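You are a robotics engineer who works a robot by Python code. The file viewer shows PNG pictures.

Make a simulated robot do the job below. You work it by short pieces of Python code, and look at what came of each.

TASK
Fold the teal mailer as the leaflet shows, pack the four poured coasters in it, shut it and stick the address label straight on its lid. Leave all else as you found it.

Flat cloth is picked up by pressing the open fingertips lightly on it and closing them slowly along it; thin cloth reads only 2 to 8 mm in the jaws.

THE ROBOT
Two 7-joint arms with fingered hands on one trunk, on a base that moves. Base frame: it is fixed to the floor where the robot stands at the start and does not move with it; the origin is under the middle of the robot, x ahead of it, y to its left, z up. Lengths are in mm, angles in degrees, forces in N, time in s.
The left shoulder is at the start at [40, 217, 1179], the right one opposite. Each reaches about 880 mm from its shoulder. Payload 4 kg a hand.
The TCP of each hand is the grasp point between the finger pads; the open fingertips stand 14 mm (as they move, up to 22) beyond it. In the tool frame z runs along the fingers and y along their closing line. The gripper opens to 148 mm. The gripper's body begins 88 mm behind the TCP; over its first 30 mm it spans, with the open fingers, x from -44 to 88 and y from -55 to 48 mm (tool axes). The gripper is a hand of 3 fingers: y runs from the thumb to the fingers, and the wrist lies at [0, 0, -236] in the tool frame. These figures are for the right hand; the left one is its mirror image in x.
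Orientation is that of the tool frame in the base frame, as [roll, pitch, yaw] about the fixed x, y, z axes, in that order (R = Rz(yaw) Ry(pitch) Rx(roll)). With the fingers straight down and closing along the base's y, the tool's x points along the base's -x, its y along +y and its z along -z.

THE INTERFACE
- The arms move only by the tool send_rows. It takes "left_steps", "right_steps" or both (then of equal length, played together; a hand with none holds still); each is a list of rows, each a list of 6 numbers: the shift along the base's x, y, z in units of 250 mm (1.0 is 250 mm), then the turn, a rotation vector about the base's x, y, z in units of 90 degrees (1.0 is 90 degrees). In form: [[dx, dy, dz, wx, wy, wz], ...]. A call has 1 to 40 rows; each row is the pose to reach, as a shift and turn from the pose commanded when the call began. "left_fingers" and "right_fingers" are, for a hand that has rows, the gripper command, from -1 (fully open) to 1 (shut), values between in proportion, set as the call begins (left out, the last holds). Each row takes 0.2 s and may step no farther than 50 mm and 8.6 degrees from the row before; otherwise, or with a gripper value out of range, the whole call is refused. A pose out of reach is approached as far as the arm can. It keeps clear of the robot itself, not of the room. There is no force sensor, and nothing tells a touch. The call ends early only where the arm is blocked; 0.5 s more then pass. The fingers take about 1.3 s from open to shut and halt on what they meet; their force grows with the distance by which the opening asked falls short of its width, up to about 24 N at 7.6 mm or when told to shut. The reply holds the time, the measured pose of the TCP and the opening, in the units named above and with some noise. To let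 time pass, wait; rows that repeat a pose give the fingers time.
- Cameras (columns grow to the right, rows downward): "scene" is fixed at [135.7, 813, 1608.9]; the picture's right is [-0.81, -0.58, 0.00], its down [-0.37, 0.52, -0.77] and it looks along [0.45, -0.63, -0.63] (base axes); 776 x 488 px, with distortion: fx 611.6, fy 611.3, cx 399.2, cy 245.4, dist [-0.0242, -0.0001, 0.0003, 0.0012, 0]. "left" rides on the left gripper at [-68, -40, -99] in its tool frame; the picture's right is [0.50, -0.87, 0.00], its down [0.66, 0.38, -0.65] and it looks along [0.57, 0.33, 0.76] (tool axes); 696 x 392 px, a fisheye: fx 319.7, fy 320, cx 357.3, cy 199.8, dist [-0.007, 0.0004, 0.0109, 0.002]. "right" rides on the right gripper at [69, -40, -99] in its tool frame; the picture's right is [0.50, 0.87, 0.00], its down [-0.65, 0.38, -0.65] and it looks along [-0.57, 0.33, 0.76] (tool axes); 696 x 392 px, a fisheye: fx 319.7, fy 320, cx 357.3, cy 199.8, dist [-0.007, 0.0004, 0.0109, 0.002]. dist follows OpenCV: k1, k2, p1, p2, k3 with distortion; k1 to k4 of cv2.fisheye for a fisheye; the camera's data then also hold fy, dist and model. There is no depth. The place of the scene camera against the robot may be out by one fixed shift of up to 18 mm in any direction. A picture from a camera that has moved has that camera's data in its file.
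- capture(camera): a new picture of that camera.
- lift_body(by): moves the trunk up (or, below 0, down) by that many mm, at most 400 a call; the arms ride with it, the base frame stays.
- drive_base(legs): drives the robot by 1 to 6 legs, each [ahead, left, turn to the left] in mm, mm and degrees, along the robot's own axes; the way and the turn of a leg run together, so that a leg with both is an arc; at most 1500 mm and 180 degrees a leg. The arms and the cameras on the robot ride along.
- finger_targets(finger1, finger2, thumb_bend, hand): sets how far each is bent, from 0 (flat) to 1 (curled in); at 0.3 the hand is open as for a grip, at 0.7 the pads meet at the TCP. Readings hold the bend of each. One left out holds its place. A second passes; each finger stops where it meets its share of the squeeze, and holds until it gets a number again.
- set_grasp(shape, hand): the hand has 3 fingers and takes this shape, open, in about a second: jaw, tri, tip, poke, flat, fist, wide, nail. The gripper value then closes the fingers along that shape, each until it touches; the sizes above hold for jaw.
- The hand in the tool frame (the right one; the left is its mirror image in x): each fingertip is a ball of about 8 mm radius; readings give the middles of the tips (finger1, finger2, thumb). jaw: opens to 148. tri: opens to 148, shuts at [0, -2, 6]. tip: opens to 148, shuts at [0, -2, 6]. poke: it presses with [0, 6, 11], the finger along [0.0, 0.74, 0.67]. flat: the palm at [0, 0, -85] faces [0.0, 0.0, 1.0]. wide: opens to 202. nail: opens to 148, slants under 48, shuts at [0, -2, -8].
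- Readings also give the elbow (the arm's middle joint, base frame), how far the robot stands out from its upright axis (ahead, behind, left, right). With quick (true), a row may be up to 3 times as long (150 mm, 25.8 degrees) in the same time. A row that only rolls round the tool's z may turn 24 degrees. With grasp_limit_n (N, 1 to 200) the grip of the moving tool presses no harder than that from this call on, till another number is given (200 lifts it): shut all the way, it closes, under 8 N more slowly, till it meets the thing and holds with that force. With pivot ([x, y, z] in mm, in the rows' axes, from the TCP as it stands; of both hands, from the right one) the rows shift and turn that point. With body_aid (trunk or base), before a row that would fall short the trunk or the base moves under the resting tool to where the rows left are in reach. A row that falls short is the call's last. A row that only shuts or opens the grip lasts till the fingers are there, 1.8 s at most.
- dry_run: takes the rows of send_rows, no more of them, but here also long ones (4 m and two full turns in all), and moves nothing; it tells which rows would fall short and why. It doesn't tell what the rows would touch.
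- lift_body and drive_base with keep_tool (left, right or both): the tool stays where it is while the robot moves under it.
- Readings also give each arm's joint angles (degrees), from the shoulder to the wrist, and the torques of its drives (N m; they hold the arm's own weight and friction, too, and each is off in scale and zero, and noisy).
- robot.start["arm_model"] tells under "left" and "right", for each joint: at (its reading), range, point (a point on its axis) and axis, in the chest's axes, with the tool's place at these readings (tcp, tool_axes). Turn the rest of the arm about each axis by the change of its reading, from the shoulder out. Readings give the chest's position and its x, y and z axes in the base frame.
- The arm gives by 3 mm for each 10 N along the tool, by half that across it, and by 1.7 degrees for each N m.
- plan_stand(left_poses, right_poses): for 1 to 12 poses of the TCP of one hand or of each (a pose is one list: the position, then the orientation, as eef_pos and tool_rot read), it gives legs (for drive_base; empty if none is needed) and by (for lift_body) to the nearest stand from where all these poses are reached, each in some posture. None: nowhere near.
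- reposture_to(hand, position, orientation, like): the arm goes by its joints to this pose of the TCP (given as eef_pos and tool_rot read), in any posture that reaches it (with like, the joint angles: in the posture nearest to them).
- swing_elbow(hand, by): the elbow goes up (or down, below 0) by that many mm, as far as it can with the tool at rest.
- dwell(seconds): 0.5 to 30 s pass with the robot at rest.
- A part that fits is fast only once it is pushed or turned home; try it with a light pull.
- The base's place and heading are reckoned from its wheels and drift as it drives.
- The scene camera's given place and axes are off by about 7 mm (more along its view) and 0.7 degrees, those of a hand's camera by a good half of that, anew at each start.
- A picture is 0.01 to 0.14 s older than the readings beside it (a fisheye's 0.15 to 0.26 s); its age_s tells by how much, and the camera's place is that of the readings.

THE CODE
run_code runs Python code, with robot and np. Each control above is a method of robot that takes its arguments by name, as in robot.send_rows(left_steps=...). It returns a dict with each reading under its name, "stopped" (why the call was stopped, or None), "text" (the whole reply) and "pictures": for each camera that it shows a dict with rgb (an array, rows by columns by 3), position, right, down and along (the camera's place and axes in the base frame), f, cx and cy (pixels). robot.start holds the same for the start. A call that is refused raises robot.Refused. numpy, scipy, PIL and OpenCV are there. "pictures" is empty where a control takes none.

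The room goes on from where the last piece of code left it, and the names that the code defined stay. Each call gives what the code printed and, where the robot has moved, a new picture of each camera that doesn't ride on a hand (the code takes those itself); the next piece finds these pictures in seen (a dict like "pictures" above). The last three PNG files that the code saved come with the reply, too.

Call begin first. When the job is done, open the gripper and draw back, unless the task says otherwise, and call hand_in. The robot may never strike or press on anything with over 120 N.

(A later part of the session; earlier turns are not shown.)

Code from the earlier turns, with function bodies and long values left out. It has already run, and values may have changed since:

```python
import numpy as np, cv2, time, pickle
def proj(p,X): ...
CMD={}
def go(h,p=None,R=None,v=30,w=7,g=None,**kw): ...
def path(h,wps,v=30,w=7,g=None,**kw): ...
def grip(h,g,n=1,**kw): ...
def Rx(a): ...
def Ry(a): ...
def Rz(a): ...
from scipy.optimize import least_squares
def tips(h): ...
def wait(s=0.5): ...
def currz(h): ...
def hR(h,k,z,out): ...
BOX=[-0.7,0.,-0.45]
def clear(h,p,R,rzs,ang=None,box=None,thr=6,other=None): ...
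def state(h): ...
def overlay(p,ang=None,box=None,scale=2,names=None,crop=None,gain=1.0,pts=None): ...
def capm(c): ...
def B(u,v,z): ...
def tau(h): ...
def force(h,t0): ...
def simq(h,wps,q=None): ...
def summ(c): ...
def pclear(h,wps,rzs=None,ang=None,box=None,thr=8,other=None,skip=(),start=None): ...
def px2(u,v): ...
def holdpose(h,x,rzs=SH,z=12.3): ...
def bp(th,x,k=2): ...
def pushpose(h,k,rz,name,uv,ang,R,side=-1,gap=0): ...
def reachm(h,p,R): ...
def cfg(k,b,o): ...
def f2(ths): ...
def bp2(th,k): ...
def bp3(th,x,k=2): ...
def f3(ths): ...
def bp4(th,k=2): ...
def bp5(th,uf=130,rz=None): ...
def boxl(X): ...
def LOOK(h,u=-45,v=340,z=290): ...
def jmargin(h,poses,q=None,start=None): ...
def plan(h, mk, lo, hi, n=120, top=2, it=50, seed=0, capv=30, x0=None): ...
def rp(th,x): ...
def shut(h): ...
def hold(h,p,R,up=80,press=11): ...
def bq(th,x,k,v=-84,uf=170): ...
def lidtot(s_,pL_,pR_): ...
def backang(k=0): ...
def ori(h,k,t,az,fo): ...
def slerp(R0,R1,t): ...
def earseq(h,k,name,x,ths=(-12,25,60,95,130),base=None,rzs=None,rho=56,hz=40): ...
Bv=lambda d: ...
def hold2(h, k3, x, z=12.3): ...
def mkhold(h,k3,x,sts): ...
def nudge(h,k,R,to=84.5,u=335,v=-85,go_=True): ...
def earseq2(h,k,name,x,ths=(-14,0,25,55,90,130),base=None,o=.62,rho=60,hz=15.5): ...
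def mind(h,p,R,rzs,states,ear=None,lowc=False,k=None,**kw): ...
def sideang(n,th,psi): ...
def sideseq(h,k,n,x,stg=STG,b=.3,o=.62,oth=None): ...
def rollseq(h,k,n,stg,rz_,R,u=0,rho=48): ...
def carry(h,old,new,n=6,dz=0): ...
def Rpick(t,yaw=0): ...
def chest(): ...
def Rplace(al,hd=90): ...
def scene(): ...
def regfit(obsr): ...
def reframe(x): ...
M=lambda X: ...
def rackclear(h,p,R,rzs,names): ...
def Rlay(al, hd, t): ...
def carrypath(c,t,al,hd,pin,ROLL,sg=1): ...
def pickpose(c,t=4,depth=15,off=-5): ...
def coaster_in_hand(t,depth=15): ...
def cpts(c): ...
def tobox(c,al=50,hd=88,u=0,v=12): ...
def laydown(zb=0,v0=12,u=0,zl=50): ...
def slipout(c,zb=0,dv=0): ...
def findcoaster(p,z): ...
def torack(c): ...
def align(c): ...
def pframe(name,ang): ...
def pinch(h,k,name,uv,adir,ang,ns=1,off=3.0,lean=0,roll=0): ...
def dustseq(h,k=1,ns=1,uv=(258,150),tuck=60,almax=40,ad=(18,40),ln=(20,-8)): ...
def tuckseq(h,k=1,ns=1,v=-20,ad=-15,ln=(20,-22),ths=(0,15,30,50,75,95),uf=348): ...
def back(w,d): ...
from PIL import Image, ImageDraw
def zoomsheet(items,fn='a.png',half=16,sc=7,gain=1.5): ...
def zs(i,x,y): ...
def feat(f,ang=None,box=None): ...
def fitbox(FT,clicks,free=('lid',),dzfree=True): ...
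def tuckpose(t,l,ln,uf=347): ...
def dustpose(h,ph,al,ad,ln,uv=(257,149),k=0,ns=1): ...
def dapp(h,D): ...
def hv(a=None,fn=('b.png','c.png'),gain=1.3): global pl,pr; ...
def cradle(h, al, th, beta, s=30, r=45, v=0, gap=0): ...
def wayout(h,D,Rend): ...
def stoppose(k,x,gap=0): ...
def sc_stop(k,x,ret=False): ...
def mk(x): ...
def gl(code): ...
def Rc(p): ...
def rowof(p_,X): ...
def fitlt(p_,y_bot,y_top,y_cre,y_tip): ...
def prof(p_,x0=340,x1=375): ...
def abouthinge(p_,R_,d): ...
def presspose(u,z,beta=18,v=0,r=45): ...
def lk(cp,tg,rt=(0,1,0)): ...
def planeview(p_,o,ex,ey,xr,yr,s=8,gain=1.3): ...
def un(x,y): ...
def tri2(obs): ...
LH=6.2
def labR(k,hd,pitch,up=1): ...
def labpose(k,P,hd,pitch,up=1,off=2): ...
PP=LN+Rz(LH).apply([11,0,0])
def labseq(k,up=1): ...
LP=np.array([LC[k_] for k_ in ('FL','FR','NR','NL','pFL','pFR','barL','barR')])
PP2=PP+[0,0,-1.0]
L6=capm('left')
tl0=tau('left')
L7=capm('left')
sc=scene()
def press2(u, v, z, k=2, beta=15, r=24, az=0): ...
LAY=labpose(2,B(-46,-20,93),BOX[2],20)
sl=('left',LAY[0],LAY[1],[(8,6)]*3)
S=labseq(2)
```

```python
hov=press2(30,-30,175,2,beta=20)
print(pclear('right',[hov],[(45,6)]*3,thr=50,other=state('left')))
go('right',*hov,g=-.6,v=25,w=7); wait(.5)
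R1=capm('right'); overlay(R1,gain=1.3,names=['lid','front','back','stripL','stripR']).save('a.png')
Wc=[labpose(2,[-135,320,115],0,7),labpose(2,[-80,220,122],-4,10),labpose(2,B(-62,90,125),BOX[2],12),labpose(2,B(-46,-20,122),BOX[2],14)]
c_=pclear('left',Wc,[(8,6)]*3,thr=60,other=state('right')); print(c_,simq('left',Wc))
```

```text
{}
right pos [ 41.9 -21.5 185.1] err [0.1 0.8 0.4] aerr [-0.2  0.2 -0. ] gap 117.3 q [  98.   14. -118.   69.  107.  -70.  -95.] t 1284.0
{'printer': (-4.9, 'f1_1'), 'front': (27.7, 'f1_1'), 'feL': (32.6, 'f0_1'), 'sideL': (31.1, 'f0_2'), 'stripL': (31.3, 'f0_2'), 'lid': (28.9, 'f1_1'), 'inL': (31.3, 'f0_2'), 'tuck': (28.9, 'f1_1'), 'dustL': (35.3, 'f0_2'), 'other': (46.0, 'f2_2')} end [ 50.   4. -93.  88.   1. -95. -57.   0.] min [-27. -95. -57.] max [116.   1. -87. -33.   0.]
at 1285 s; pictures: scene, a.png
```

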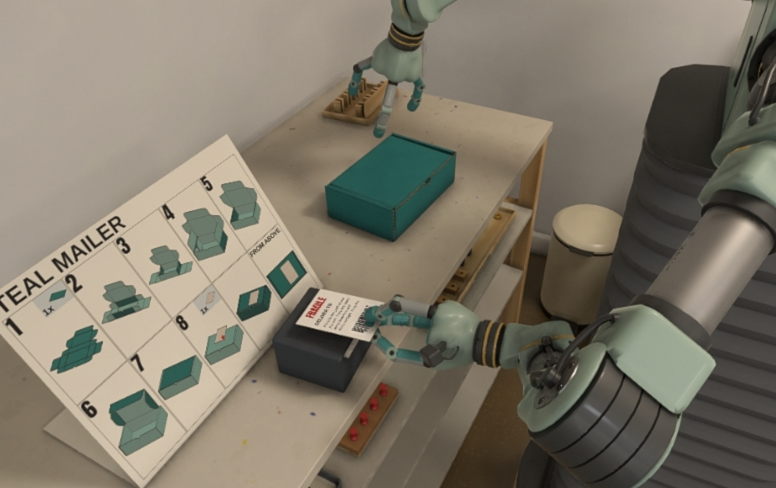

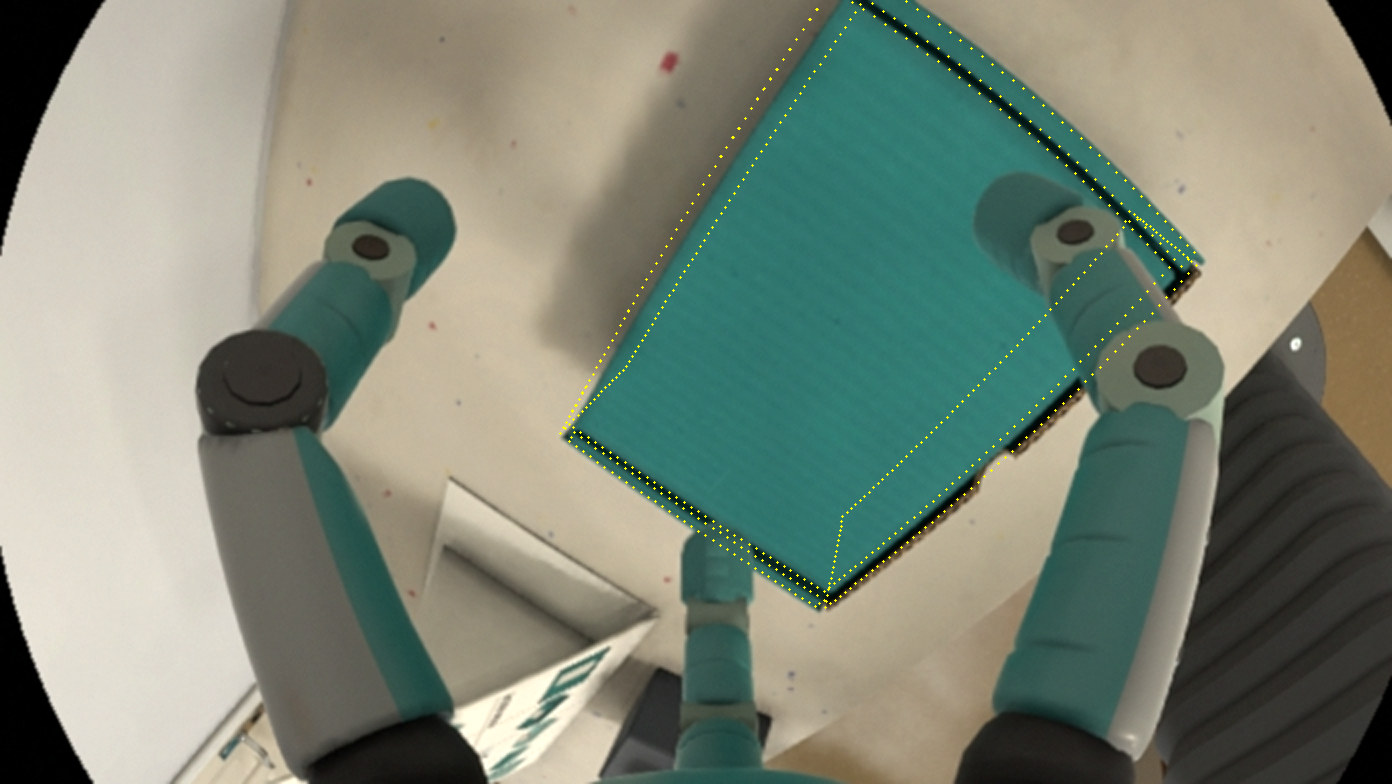

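```python
Wc=[labpose(2,PP2+[-5,0,55],LH,7),labpose(2,[-135,320,130],0,7),labpose(2,[-80,220,130],-4,10),labpose(2,B(-62,90,125),BOX[2],12),labpose(2,B(-46,-20,120),BOX[2],14)]
print(pclear('left',Wc[1:],[(8,6)]*3,thr=60,other=state('right'),start=Wc[0]),simq('left',Wc))
path('left',Wc,v=15,w=4); wait(.7)
L8=capm('left'); R2=capm('right'); overlay(L8,gain=1.2,names=[]).save('a.png'); overlay(R2,gain=1.2,names=[]).save('b.png')
```

```text
{'printer': (15.2, 'f0_1'), 'sideL': (31.1, 'f0_1'), 'front': (25.8, 'f1_1'), 'feL': (32.6, 'f0_1'), 'stripL': (31.3, 'f0_2'), 'inL': (31.3, 'f0_2'), 'lid': (26.9, 'f1_1'), 'tuck': (26.9, 'f1_1'), 'dustL': (35.3, 'f0_2'), 'other': (46.6, 'f2_2')} end [ 50.   4. -93.  87.   1. -94. -57.   0.] min [-27. -94. -57.] max [120.   1. -87. -32.   0.]
left pos [-49.2  -6.4 118.9] err [-0.4 -0.7 -0.6] aerr [-0.1 -0.3 -0.1] gap 2.3 q [ 50.   5. -94.  89.   2. -96. -56.] t 1292.3
at 1293 s; pictures: scene, a.png, b.png
```

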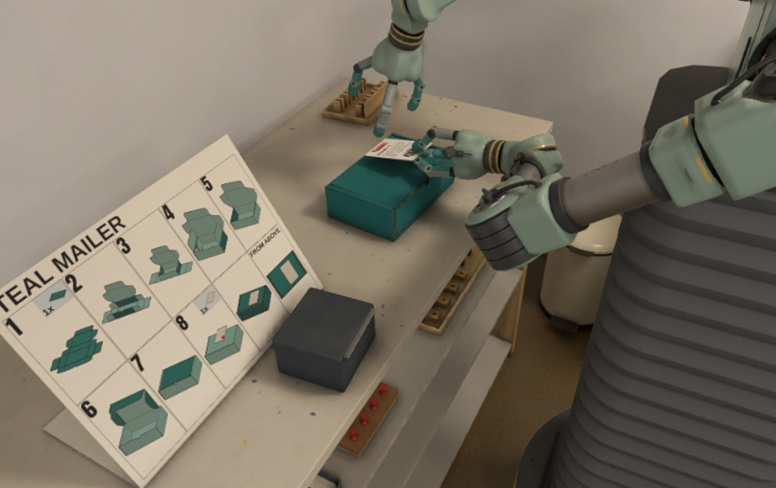

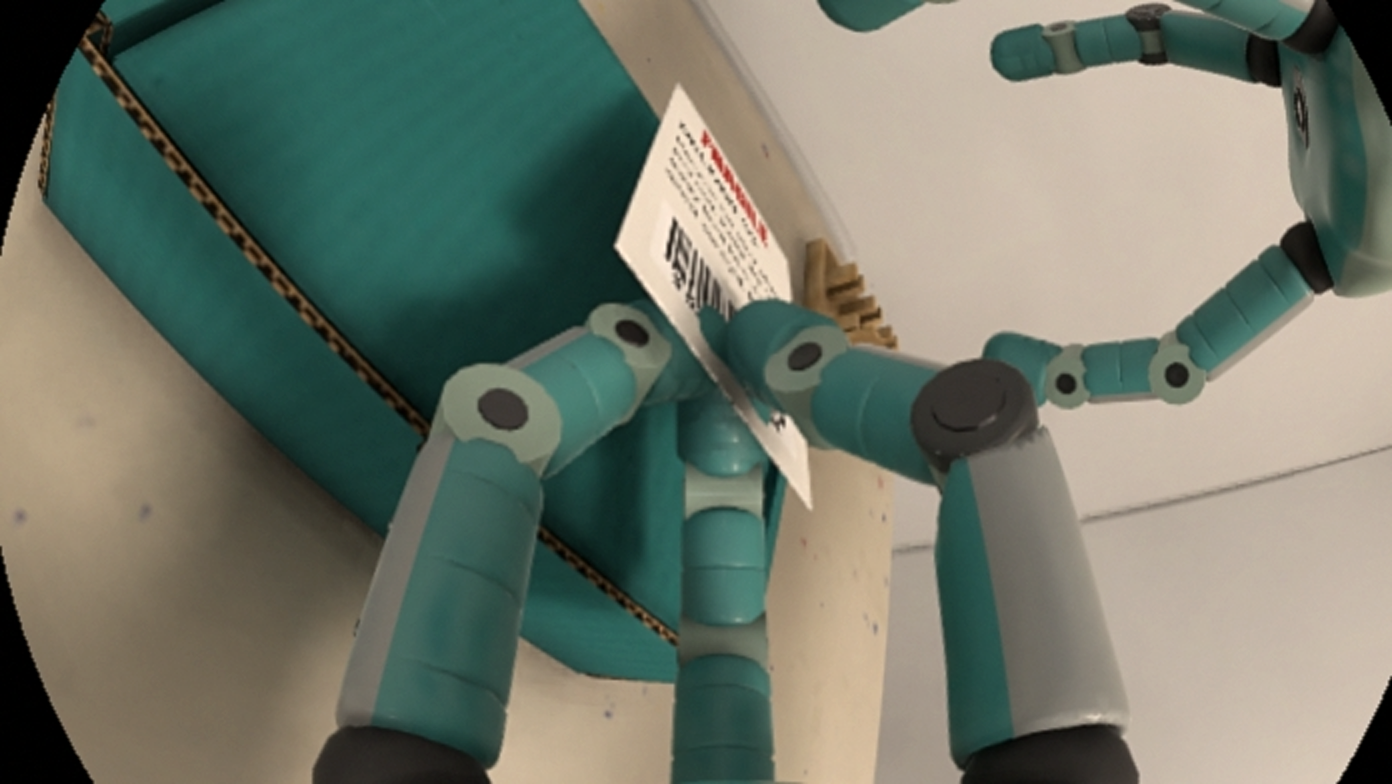

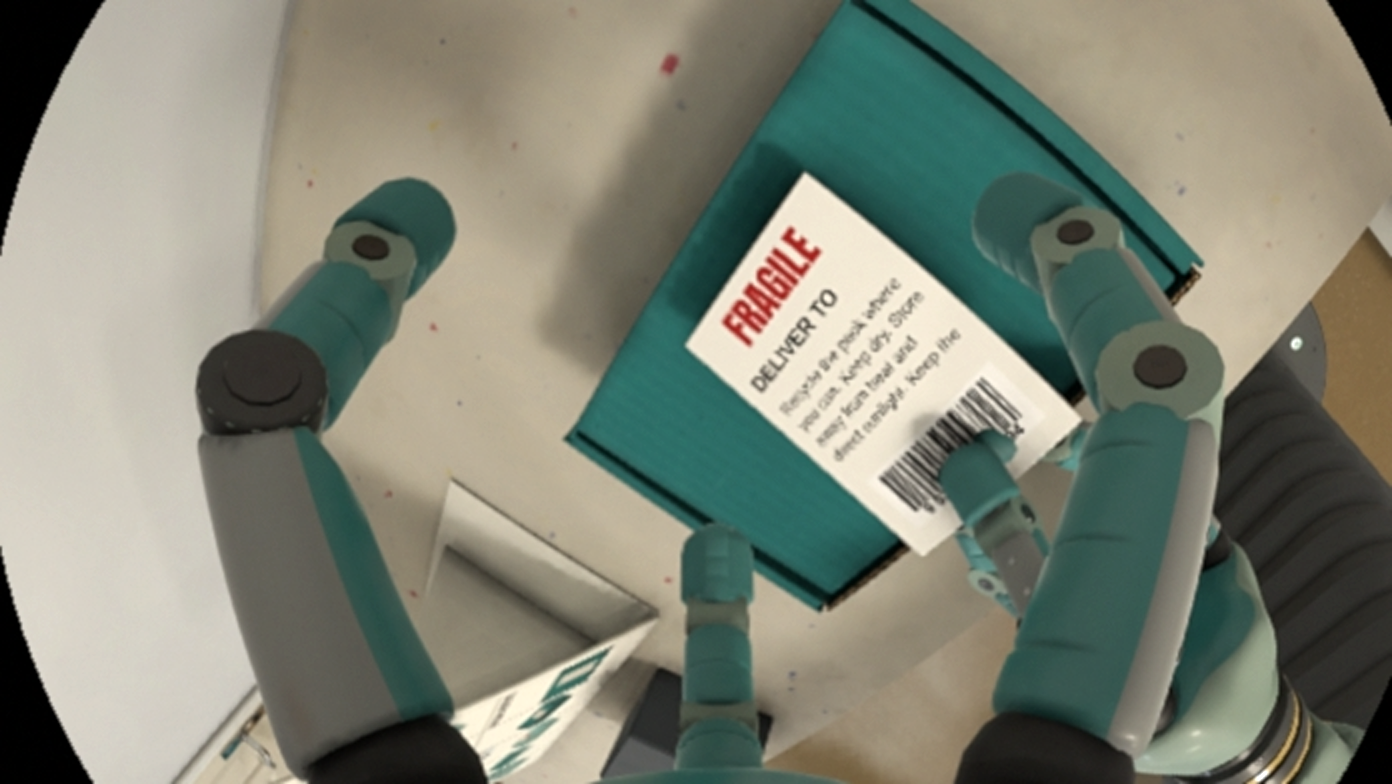

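```python
LW,LL=76.,113.5
LAB=np.array([[LL/2,LW/2,0],[LL/2,-LW/2,0],[-LL/2,LW/2,0],[-LL/2,-LW/2,0]])  # FL FR NL NR
def h2(x,y): return np.array([x/2-.25,y/2-.25])
def labfit(obs,x0):
    def X_(x): return (Rz(x[3])*Ry(x[4])*Rx(x[5])).apply(LAB)+x[:3]
    f=lambda x:np.concatenate([proj(p_,X_(x)[i])[0]-uv for p_,i,uv in obs])
    s=least_squares(f,x0); x=s.x; print('centre',boxl(x[:3]).round(1),'yaw-box %.1f pitch %.1f roll %.1f'%(x[3]-BOX[2],x[4],x[5]),'res',np.abs(s.fun).max().round(1),'corners',boxl(X_(x)).round(1).tolist()); return x
oR=[(R2,i,h2(*q)) for i,q in enumerate([(685,346),(805,172),(921,556),(1084,421)])]
oL=[(L8,i,h2(*q)) for i,q in enumerate([(678,84),(786,264),(614,246),(811,508)])]
x0_=np.r_[B(0,-20,110),BOX[2],12,0]
xR=labfit(oR,x0_); xL=labfit(oL,x0_); xB=labfit(oR+oL,x0_)
im=planeview(R2,B(0,0,77),Bv([0,-1,0]),Bv([1,0,0]),(-135,135),(-95,95),s=5); im=Image.fromarray(im); d_=ImageDraw.Draw(im)
for v_ in (-119,-107,107,119): d_.line([((135+v_)*5,0),((135+v_)*5,950)],fill=(255,255,0))
for u_ in (-78,78): d_.line([(0,(95-u_)*5),(1350,(95-u_)*5)],fill=(255,255,0))
im.save('a.png')
im=planeview(R1,B(0,0,77),Bv([0,-1,0]),Bv([1,0,0]),(-135,135),(-95,95),s=5); Image.fromarray(im).save('b.png')
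```

```text
centre [ -4.  -17.2 112.5] yaw-box -0.5 pitch 10.9 roll -0.8 res 0.4 corners [[51.9, 20.3, 101.2], [51.5, -55.6, 102.3], [-59.5, 21.3, 122.6], [-60.0, -54.7, 123.7]]
centre [ -2.7 -20.8 108.5] yaw-box -0.6 pitch 11.6 roll -0.3 res 0.7 corners [[53.2, 16.6, 96.9], [52.5, -59.4, 97.3], [-58.0, 17.7, 119.6], [-58.7, -58.3, 120.1]]
centre [ -5.  -18.3 110.5] yaw-box -0.1 pitch 11.5 roll 0.0 res 3.5 corners [[50.7, 19.5, 99.2], [50.5, -56.5, 99.2], [-60.5, 19.8, 121.8], [-60.7, -56.2, 121.8]]
at 1293 s; pictures: a.png, b.png
```

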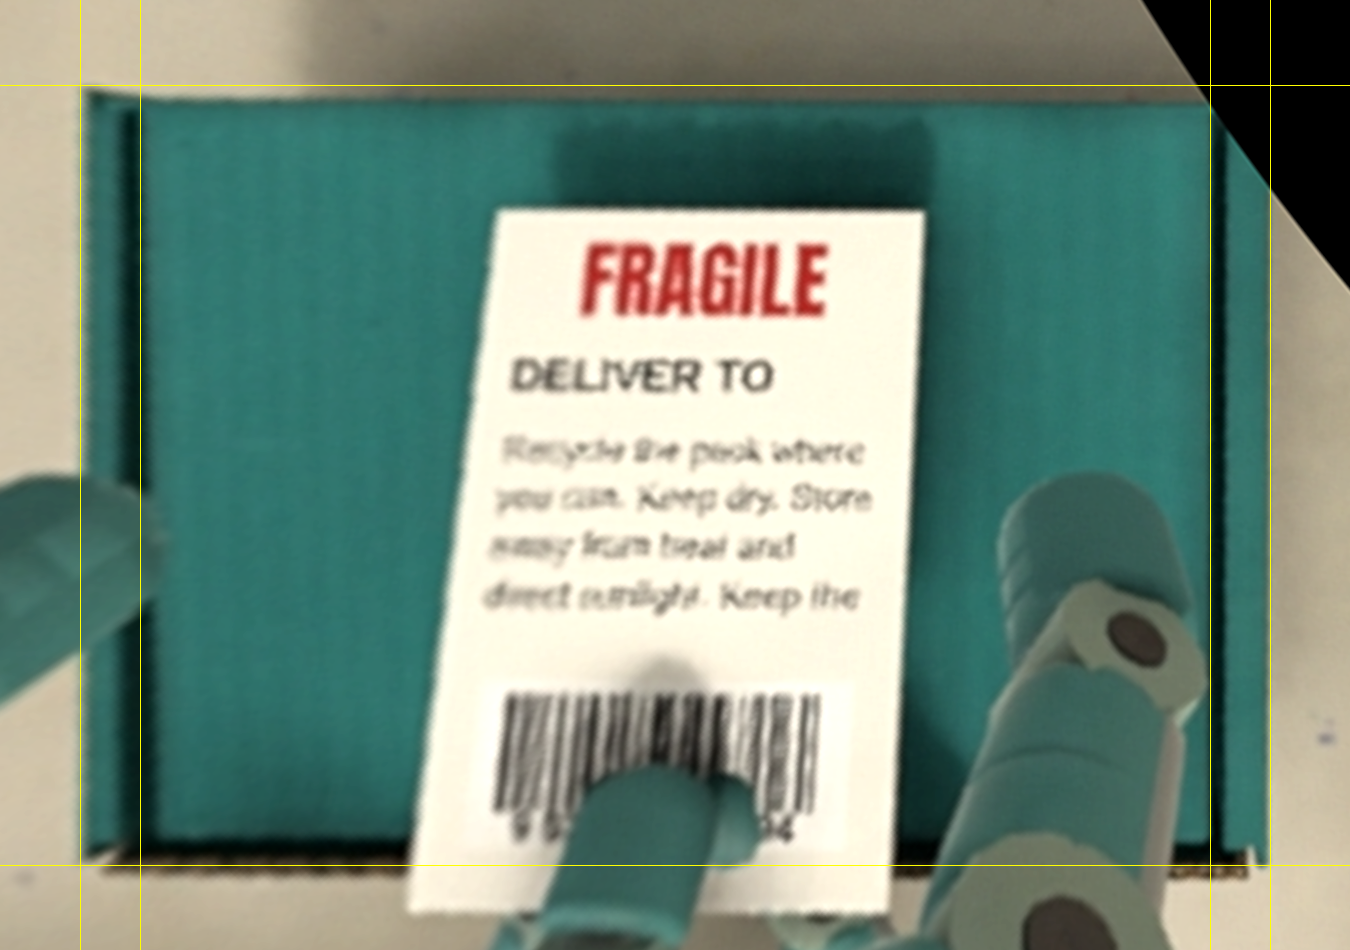

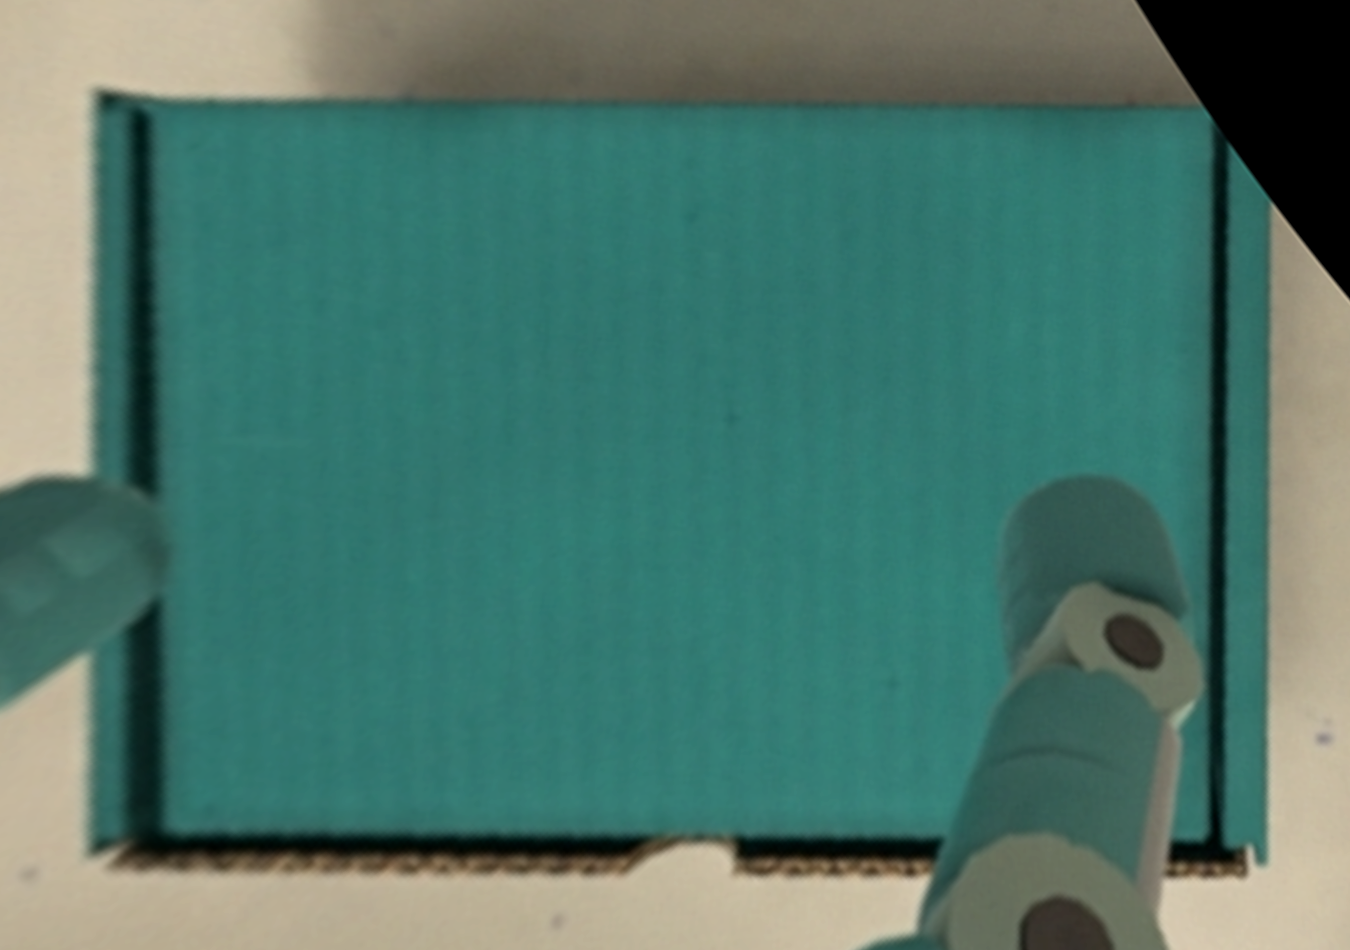

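```python
xU=xR.copy(); xU[2]=110.5; xU[4]=11.4; xU[5]=-.4
Rlab=Rz(xU[3])*Ry(xU[4])*Rx(xU[5]); pH,RH=CMD['left']
far_t=RH.inv().apply(xU[:3]+Rlab.apply([LL/2,0,0])-pH); Rlab_t=RH.inv()*Rlab
def handfor(far,pitch,yaw=-.2):
    Rw=Rz(BOX[2]+yaw)*Ry(pitch)*Rlab_t.inv(); return B(*far)-Rw.apply(far_t),Rw
w=handfor((56.2,-20,82.5),15); print(boxl(w[0]),summ(clear('left',*w,currz('left'),thr=25)))
w2=handfor((56.2,-20,77),15); print(boxl(w2[0]),summ(clear('left',*w2,currz('left'),thr=25)))
go('left',*w,v=5,w=2); wait(.7)
L9=capm('left'); R3=capm('right'); overlay(L9,gain=1.2,names=[]).save('a.png'); overlay(R3,gain=1.2,names=[]).save('b.png')
def lidview(p_,z=77,fn='c.png'):
    im=Image.fromarray(planeview(p_,B(0,0,z),Bv([0,-1,0]),Bv([1,0,0]),(-135,135),(-95,95),s=5,gain=1.15)); d_=ImageDraw.Draw(im)
    for v_ in (-119,119): d_.line([((135+v_)*5,0),((135+v_)*5,950)],fill=(255,255,0))
    d_.rectangle([(135+20-38)*5,(95-56.2)*5,(135+20+38)*5,(95+57.3)*5],outline=(255,0,255)); im.save(fn)
lidview(R3)
```

```text
[-46.2 -22.9 109.2] {'front': (17.6, 'f1_1'), 'lid': (18.2, 'f1_1'), 'tuck': (18.4, 'f1_1')}
[-46.2 -22.9 103.7] {'front': (12.1, 'f1_1'), 'lid': (12.7, 'f1_1'), 'tuck': (13.0, 'f1_1')}
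left pos [-43.1  -8.  108.1] err [-0.1  1.  -1.1] aerr [ 0.2 -0.   0.2] gap 2.3 q [ 51.   4. -93.  87.   6. -95. -58.] t 1294.0
at 1295 s; pictures: scene, a.png, b.png, c.png
```

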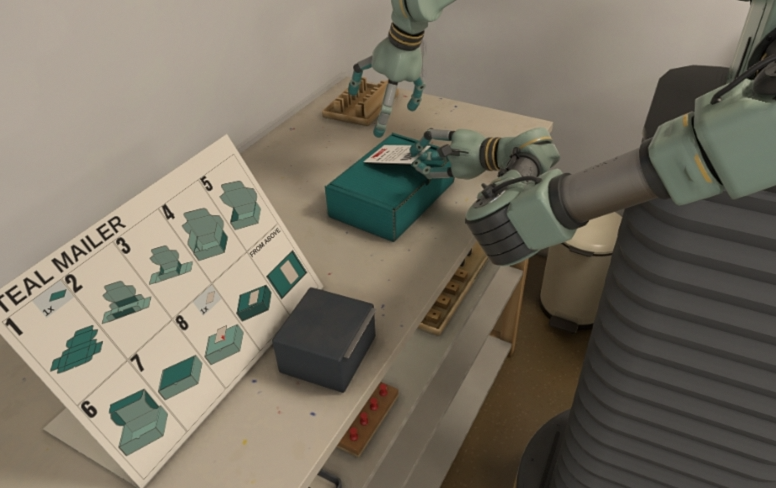

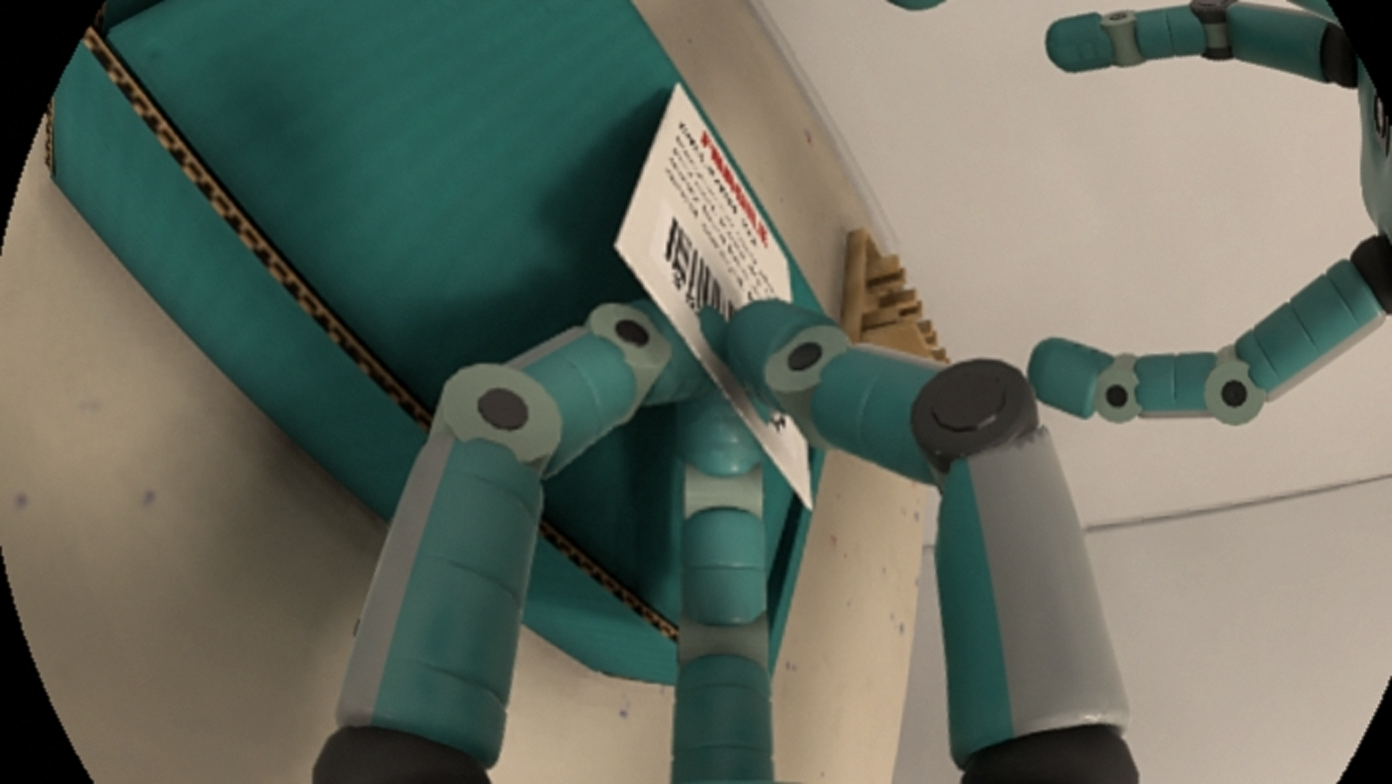

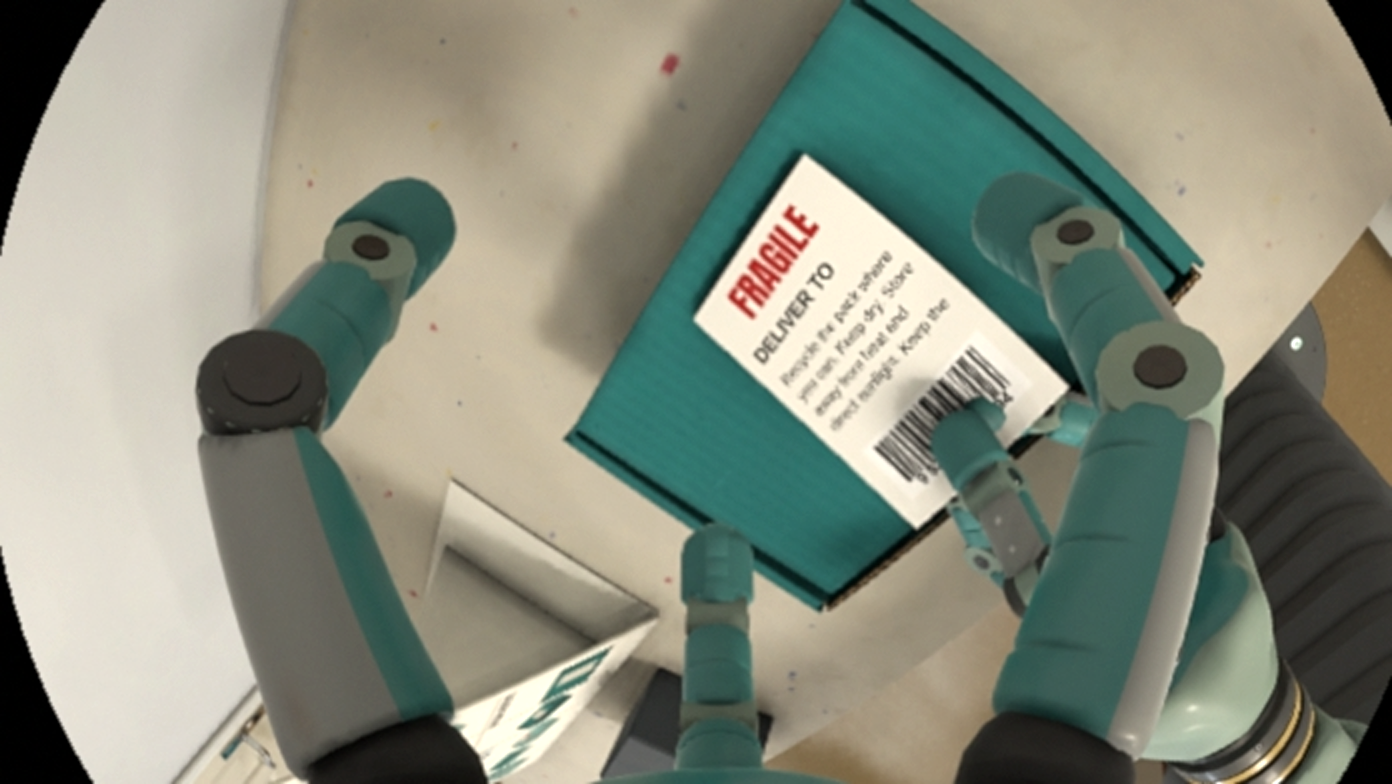

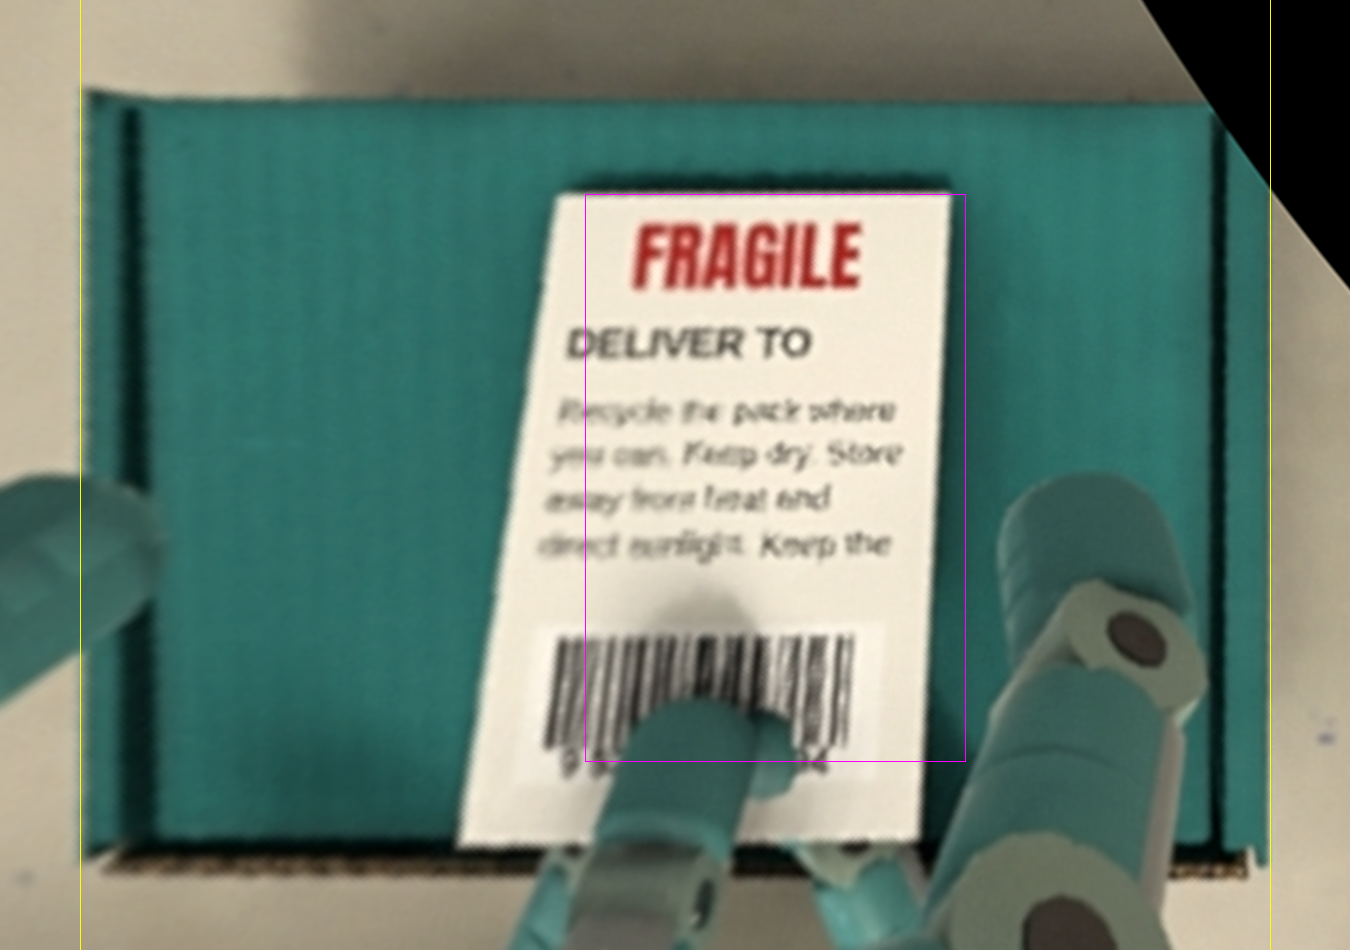

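```python
w1=handfor((56.2,-22,81),15); w2=handfor((56.2,-22,76),15); w3=(w2[0]+Bv([-1.2,0,-5]),w2[1])
path('left',[w1,w2],v=2,w=2); wait(.5)
L9=capm('left'); overlay(L9,gain=1.2,names=[]).save('a.png')
go('left',*w3,v=2); wait(.5); print(boxl(tips('left')))
L9=capm('left'); R3=capm('right'); overlay(L9,gain=1.2,names=[]).save('b.png'); lidview(R3)
```

```text
left pos [-43.5 -11.3 101.9] err [-0.4 -0.3 -0.8] aerr [ 0.2 -0.   0.2] gap 2.3 q [ 51.   3. -94.  86.   5. -94. -58.] t 1296.1
left pos [-45.4 -11.8  98.7] err [-1.1 -0.9  1. ] aerr [ 0.2 -0.   0.2] gap 2.3 q [ 50.   3. -94.  85.   5. -94. -57.] t 1297.5
[[-44.6 -20.1  94.4]
 [-44.2 -31.   94.2]
 [-40.7 -26.1 104.6]]
at 1298 s; pictures: scene, a.png, b.png, c.png
```

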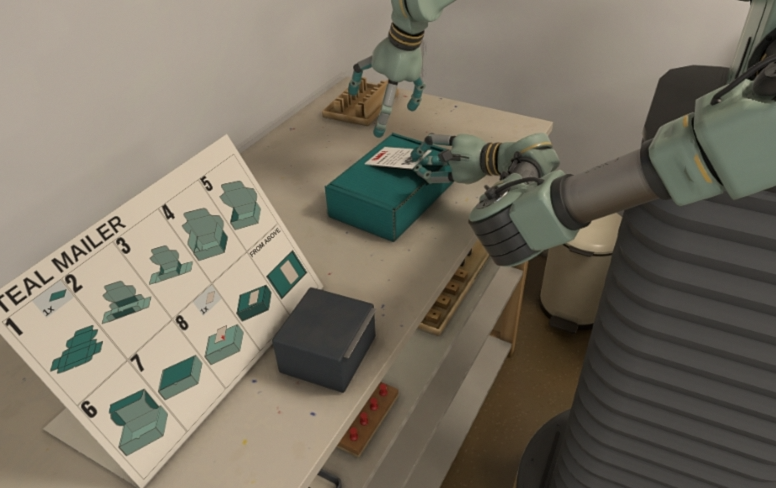

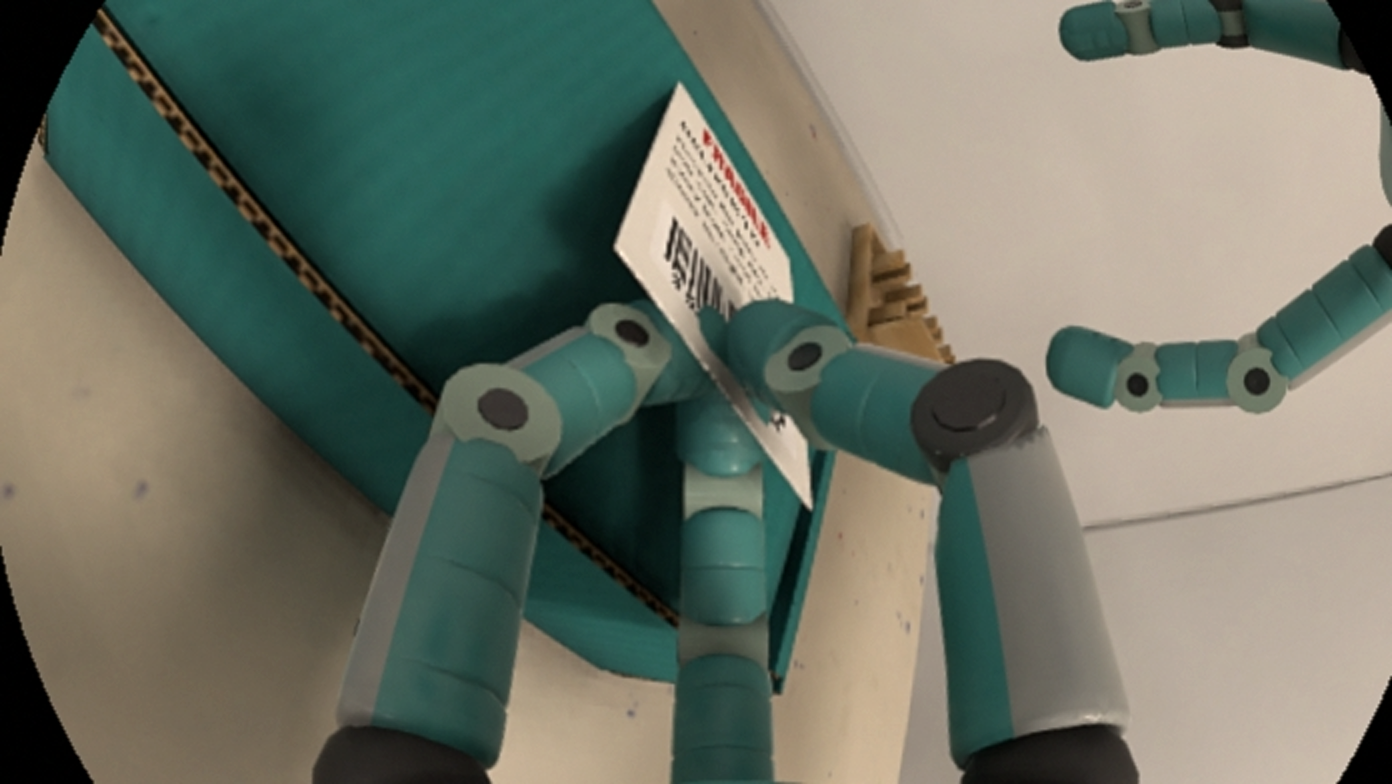

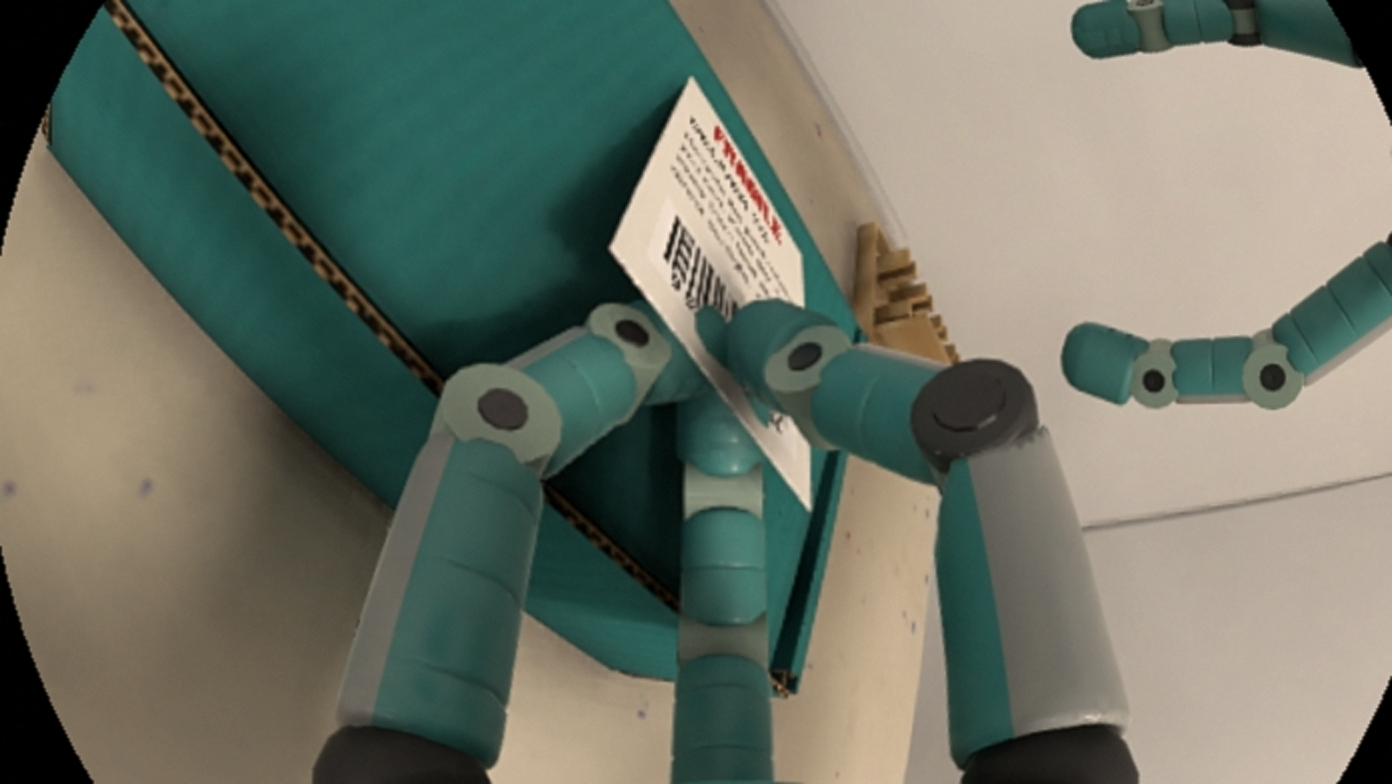

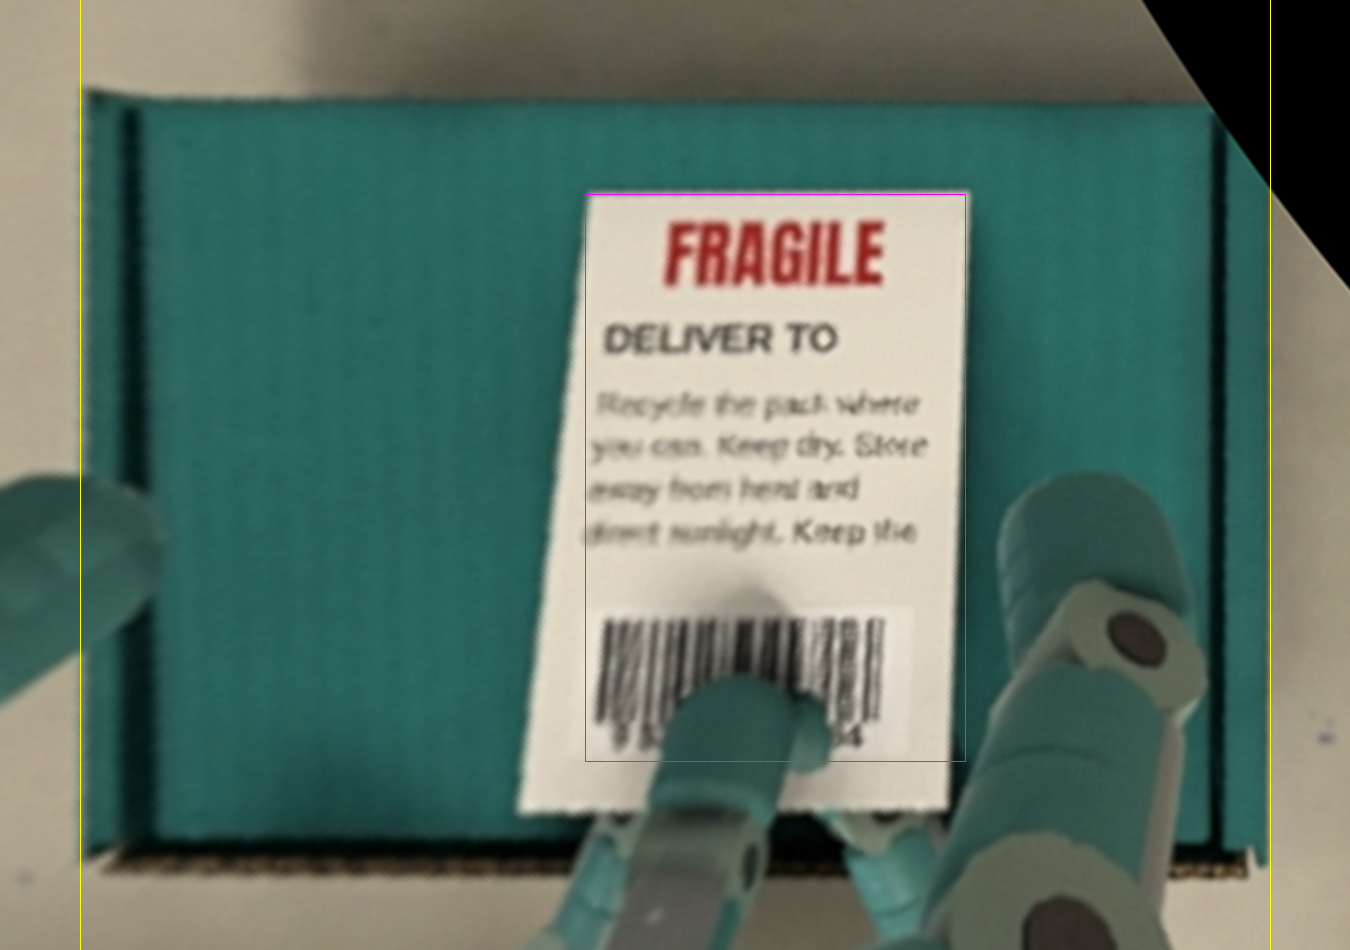

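```python
Wq=[press2(42,-22,130,2,beta=20),press2(46,-20,98,2,beta=19)]
print(pclear('right',Wq+[press2(46,-20,86,2,beta=19)],[(24,6)]*3,thr=50,other=state('left')),simq('right',Wq+[press2(46,-20,84,2,beta=19)]))
grip('right',.57,n=3,grasp_limit_n=200); path('right',Wq,v=12,w=3); wait(.5)
print(boxl(tips('right'))); t0=tau('right')
for z in (92,89,86.5,84.5):
    go('right',*press2(46,-20,z,2,beta=19),v=2,quiet=True); wait(.5); f_=force('right',t0); print(z,boxl(tips('right'))[:,2],f_)
    if f_[2]>7: break
L9=capm('left'); R3=capm('right'); overlay(L9,gain=1.2,names=[]).save('a.png'); overlay(R3,gain=1.2,names=[]).save('b.png')
```

```text
{'lid': (1.6, 'f1_tip'), 'back': (12.9, 'f2_tip'), 'other': (35.4, 'palm'), 'dustR': (48.9, 'f0_2')} end [  86.    8. -117.   52.  104.  -64. -105.    0.] min [ 104.  -68. -105.] max [ 65. 105. -64. -97.   0.]
right pos [ 44.1 -22.4 185.8] err [ 2.3 -0.1  1.1] aerr [-0.1  0.1 -0. ] gap 31.7 q [  98.   14. -118.   69.  107.  -70.  -95.] t 1301.1
right pos [ 60.4 -11.9 109. ] err [1.8 1.5 1.4] aerr [0.  0.1 0.1] gap 31.7 q [  87.    9. -116.   55.  104.  -66. -102.] t 1303.0
[[ 47.5 -38.9  99.4]
 [ 47.8   1.9  99.4]
 [ 81.5 -18.5 112. ]]
92 [ 91.6  91.6 104.2] [ 0.8  0.9 -0.7]
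89 [ 88.7  88.6 101.4] [ 0.2  0.2 -0.6]
86.5 [ 88.8  88.4 101.3] [0.5 0.6 2.4]
84.5 [ 88.4  88.9 101.1] [1.7 0.1 5.3]
at 1309 s; pictures: scene, a.png, b.png
```

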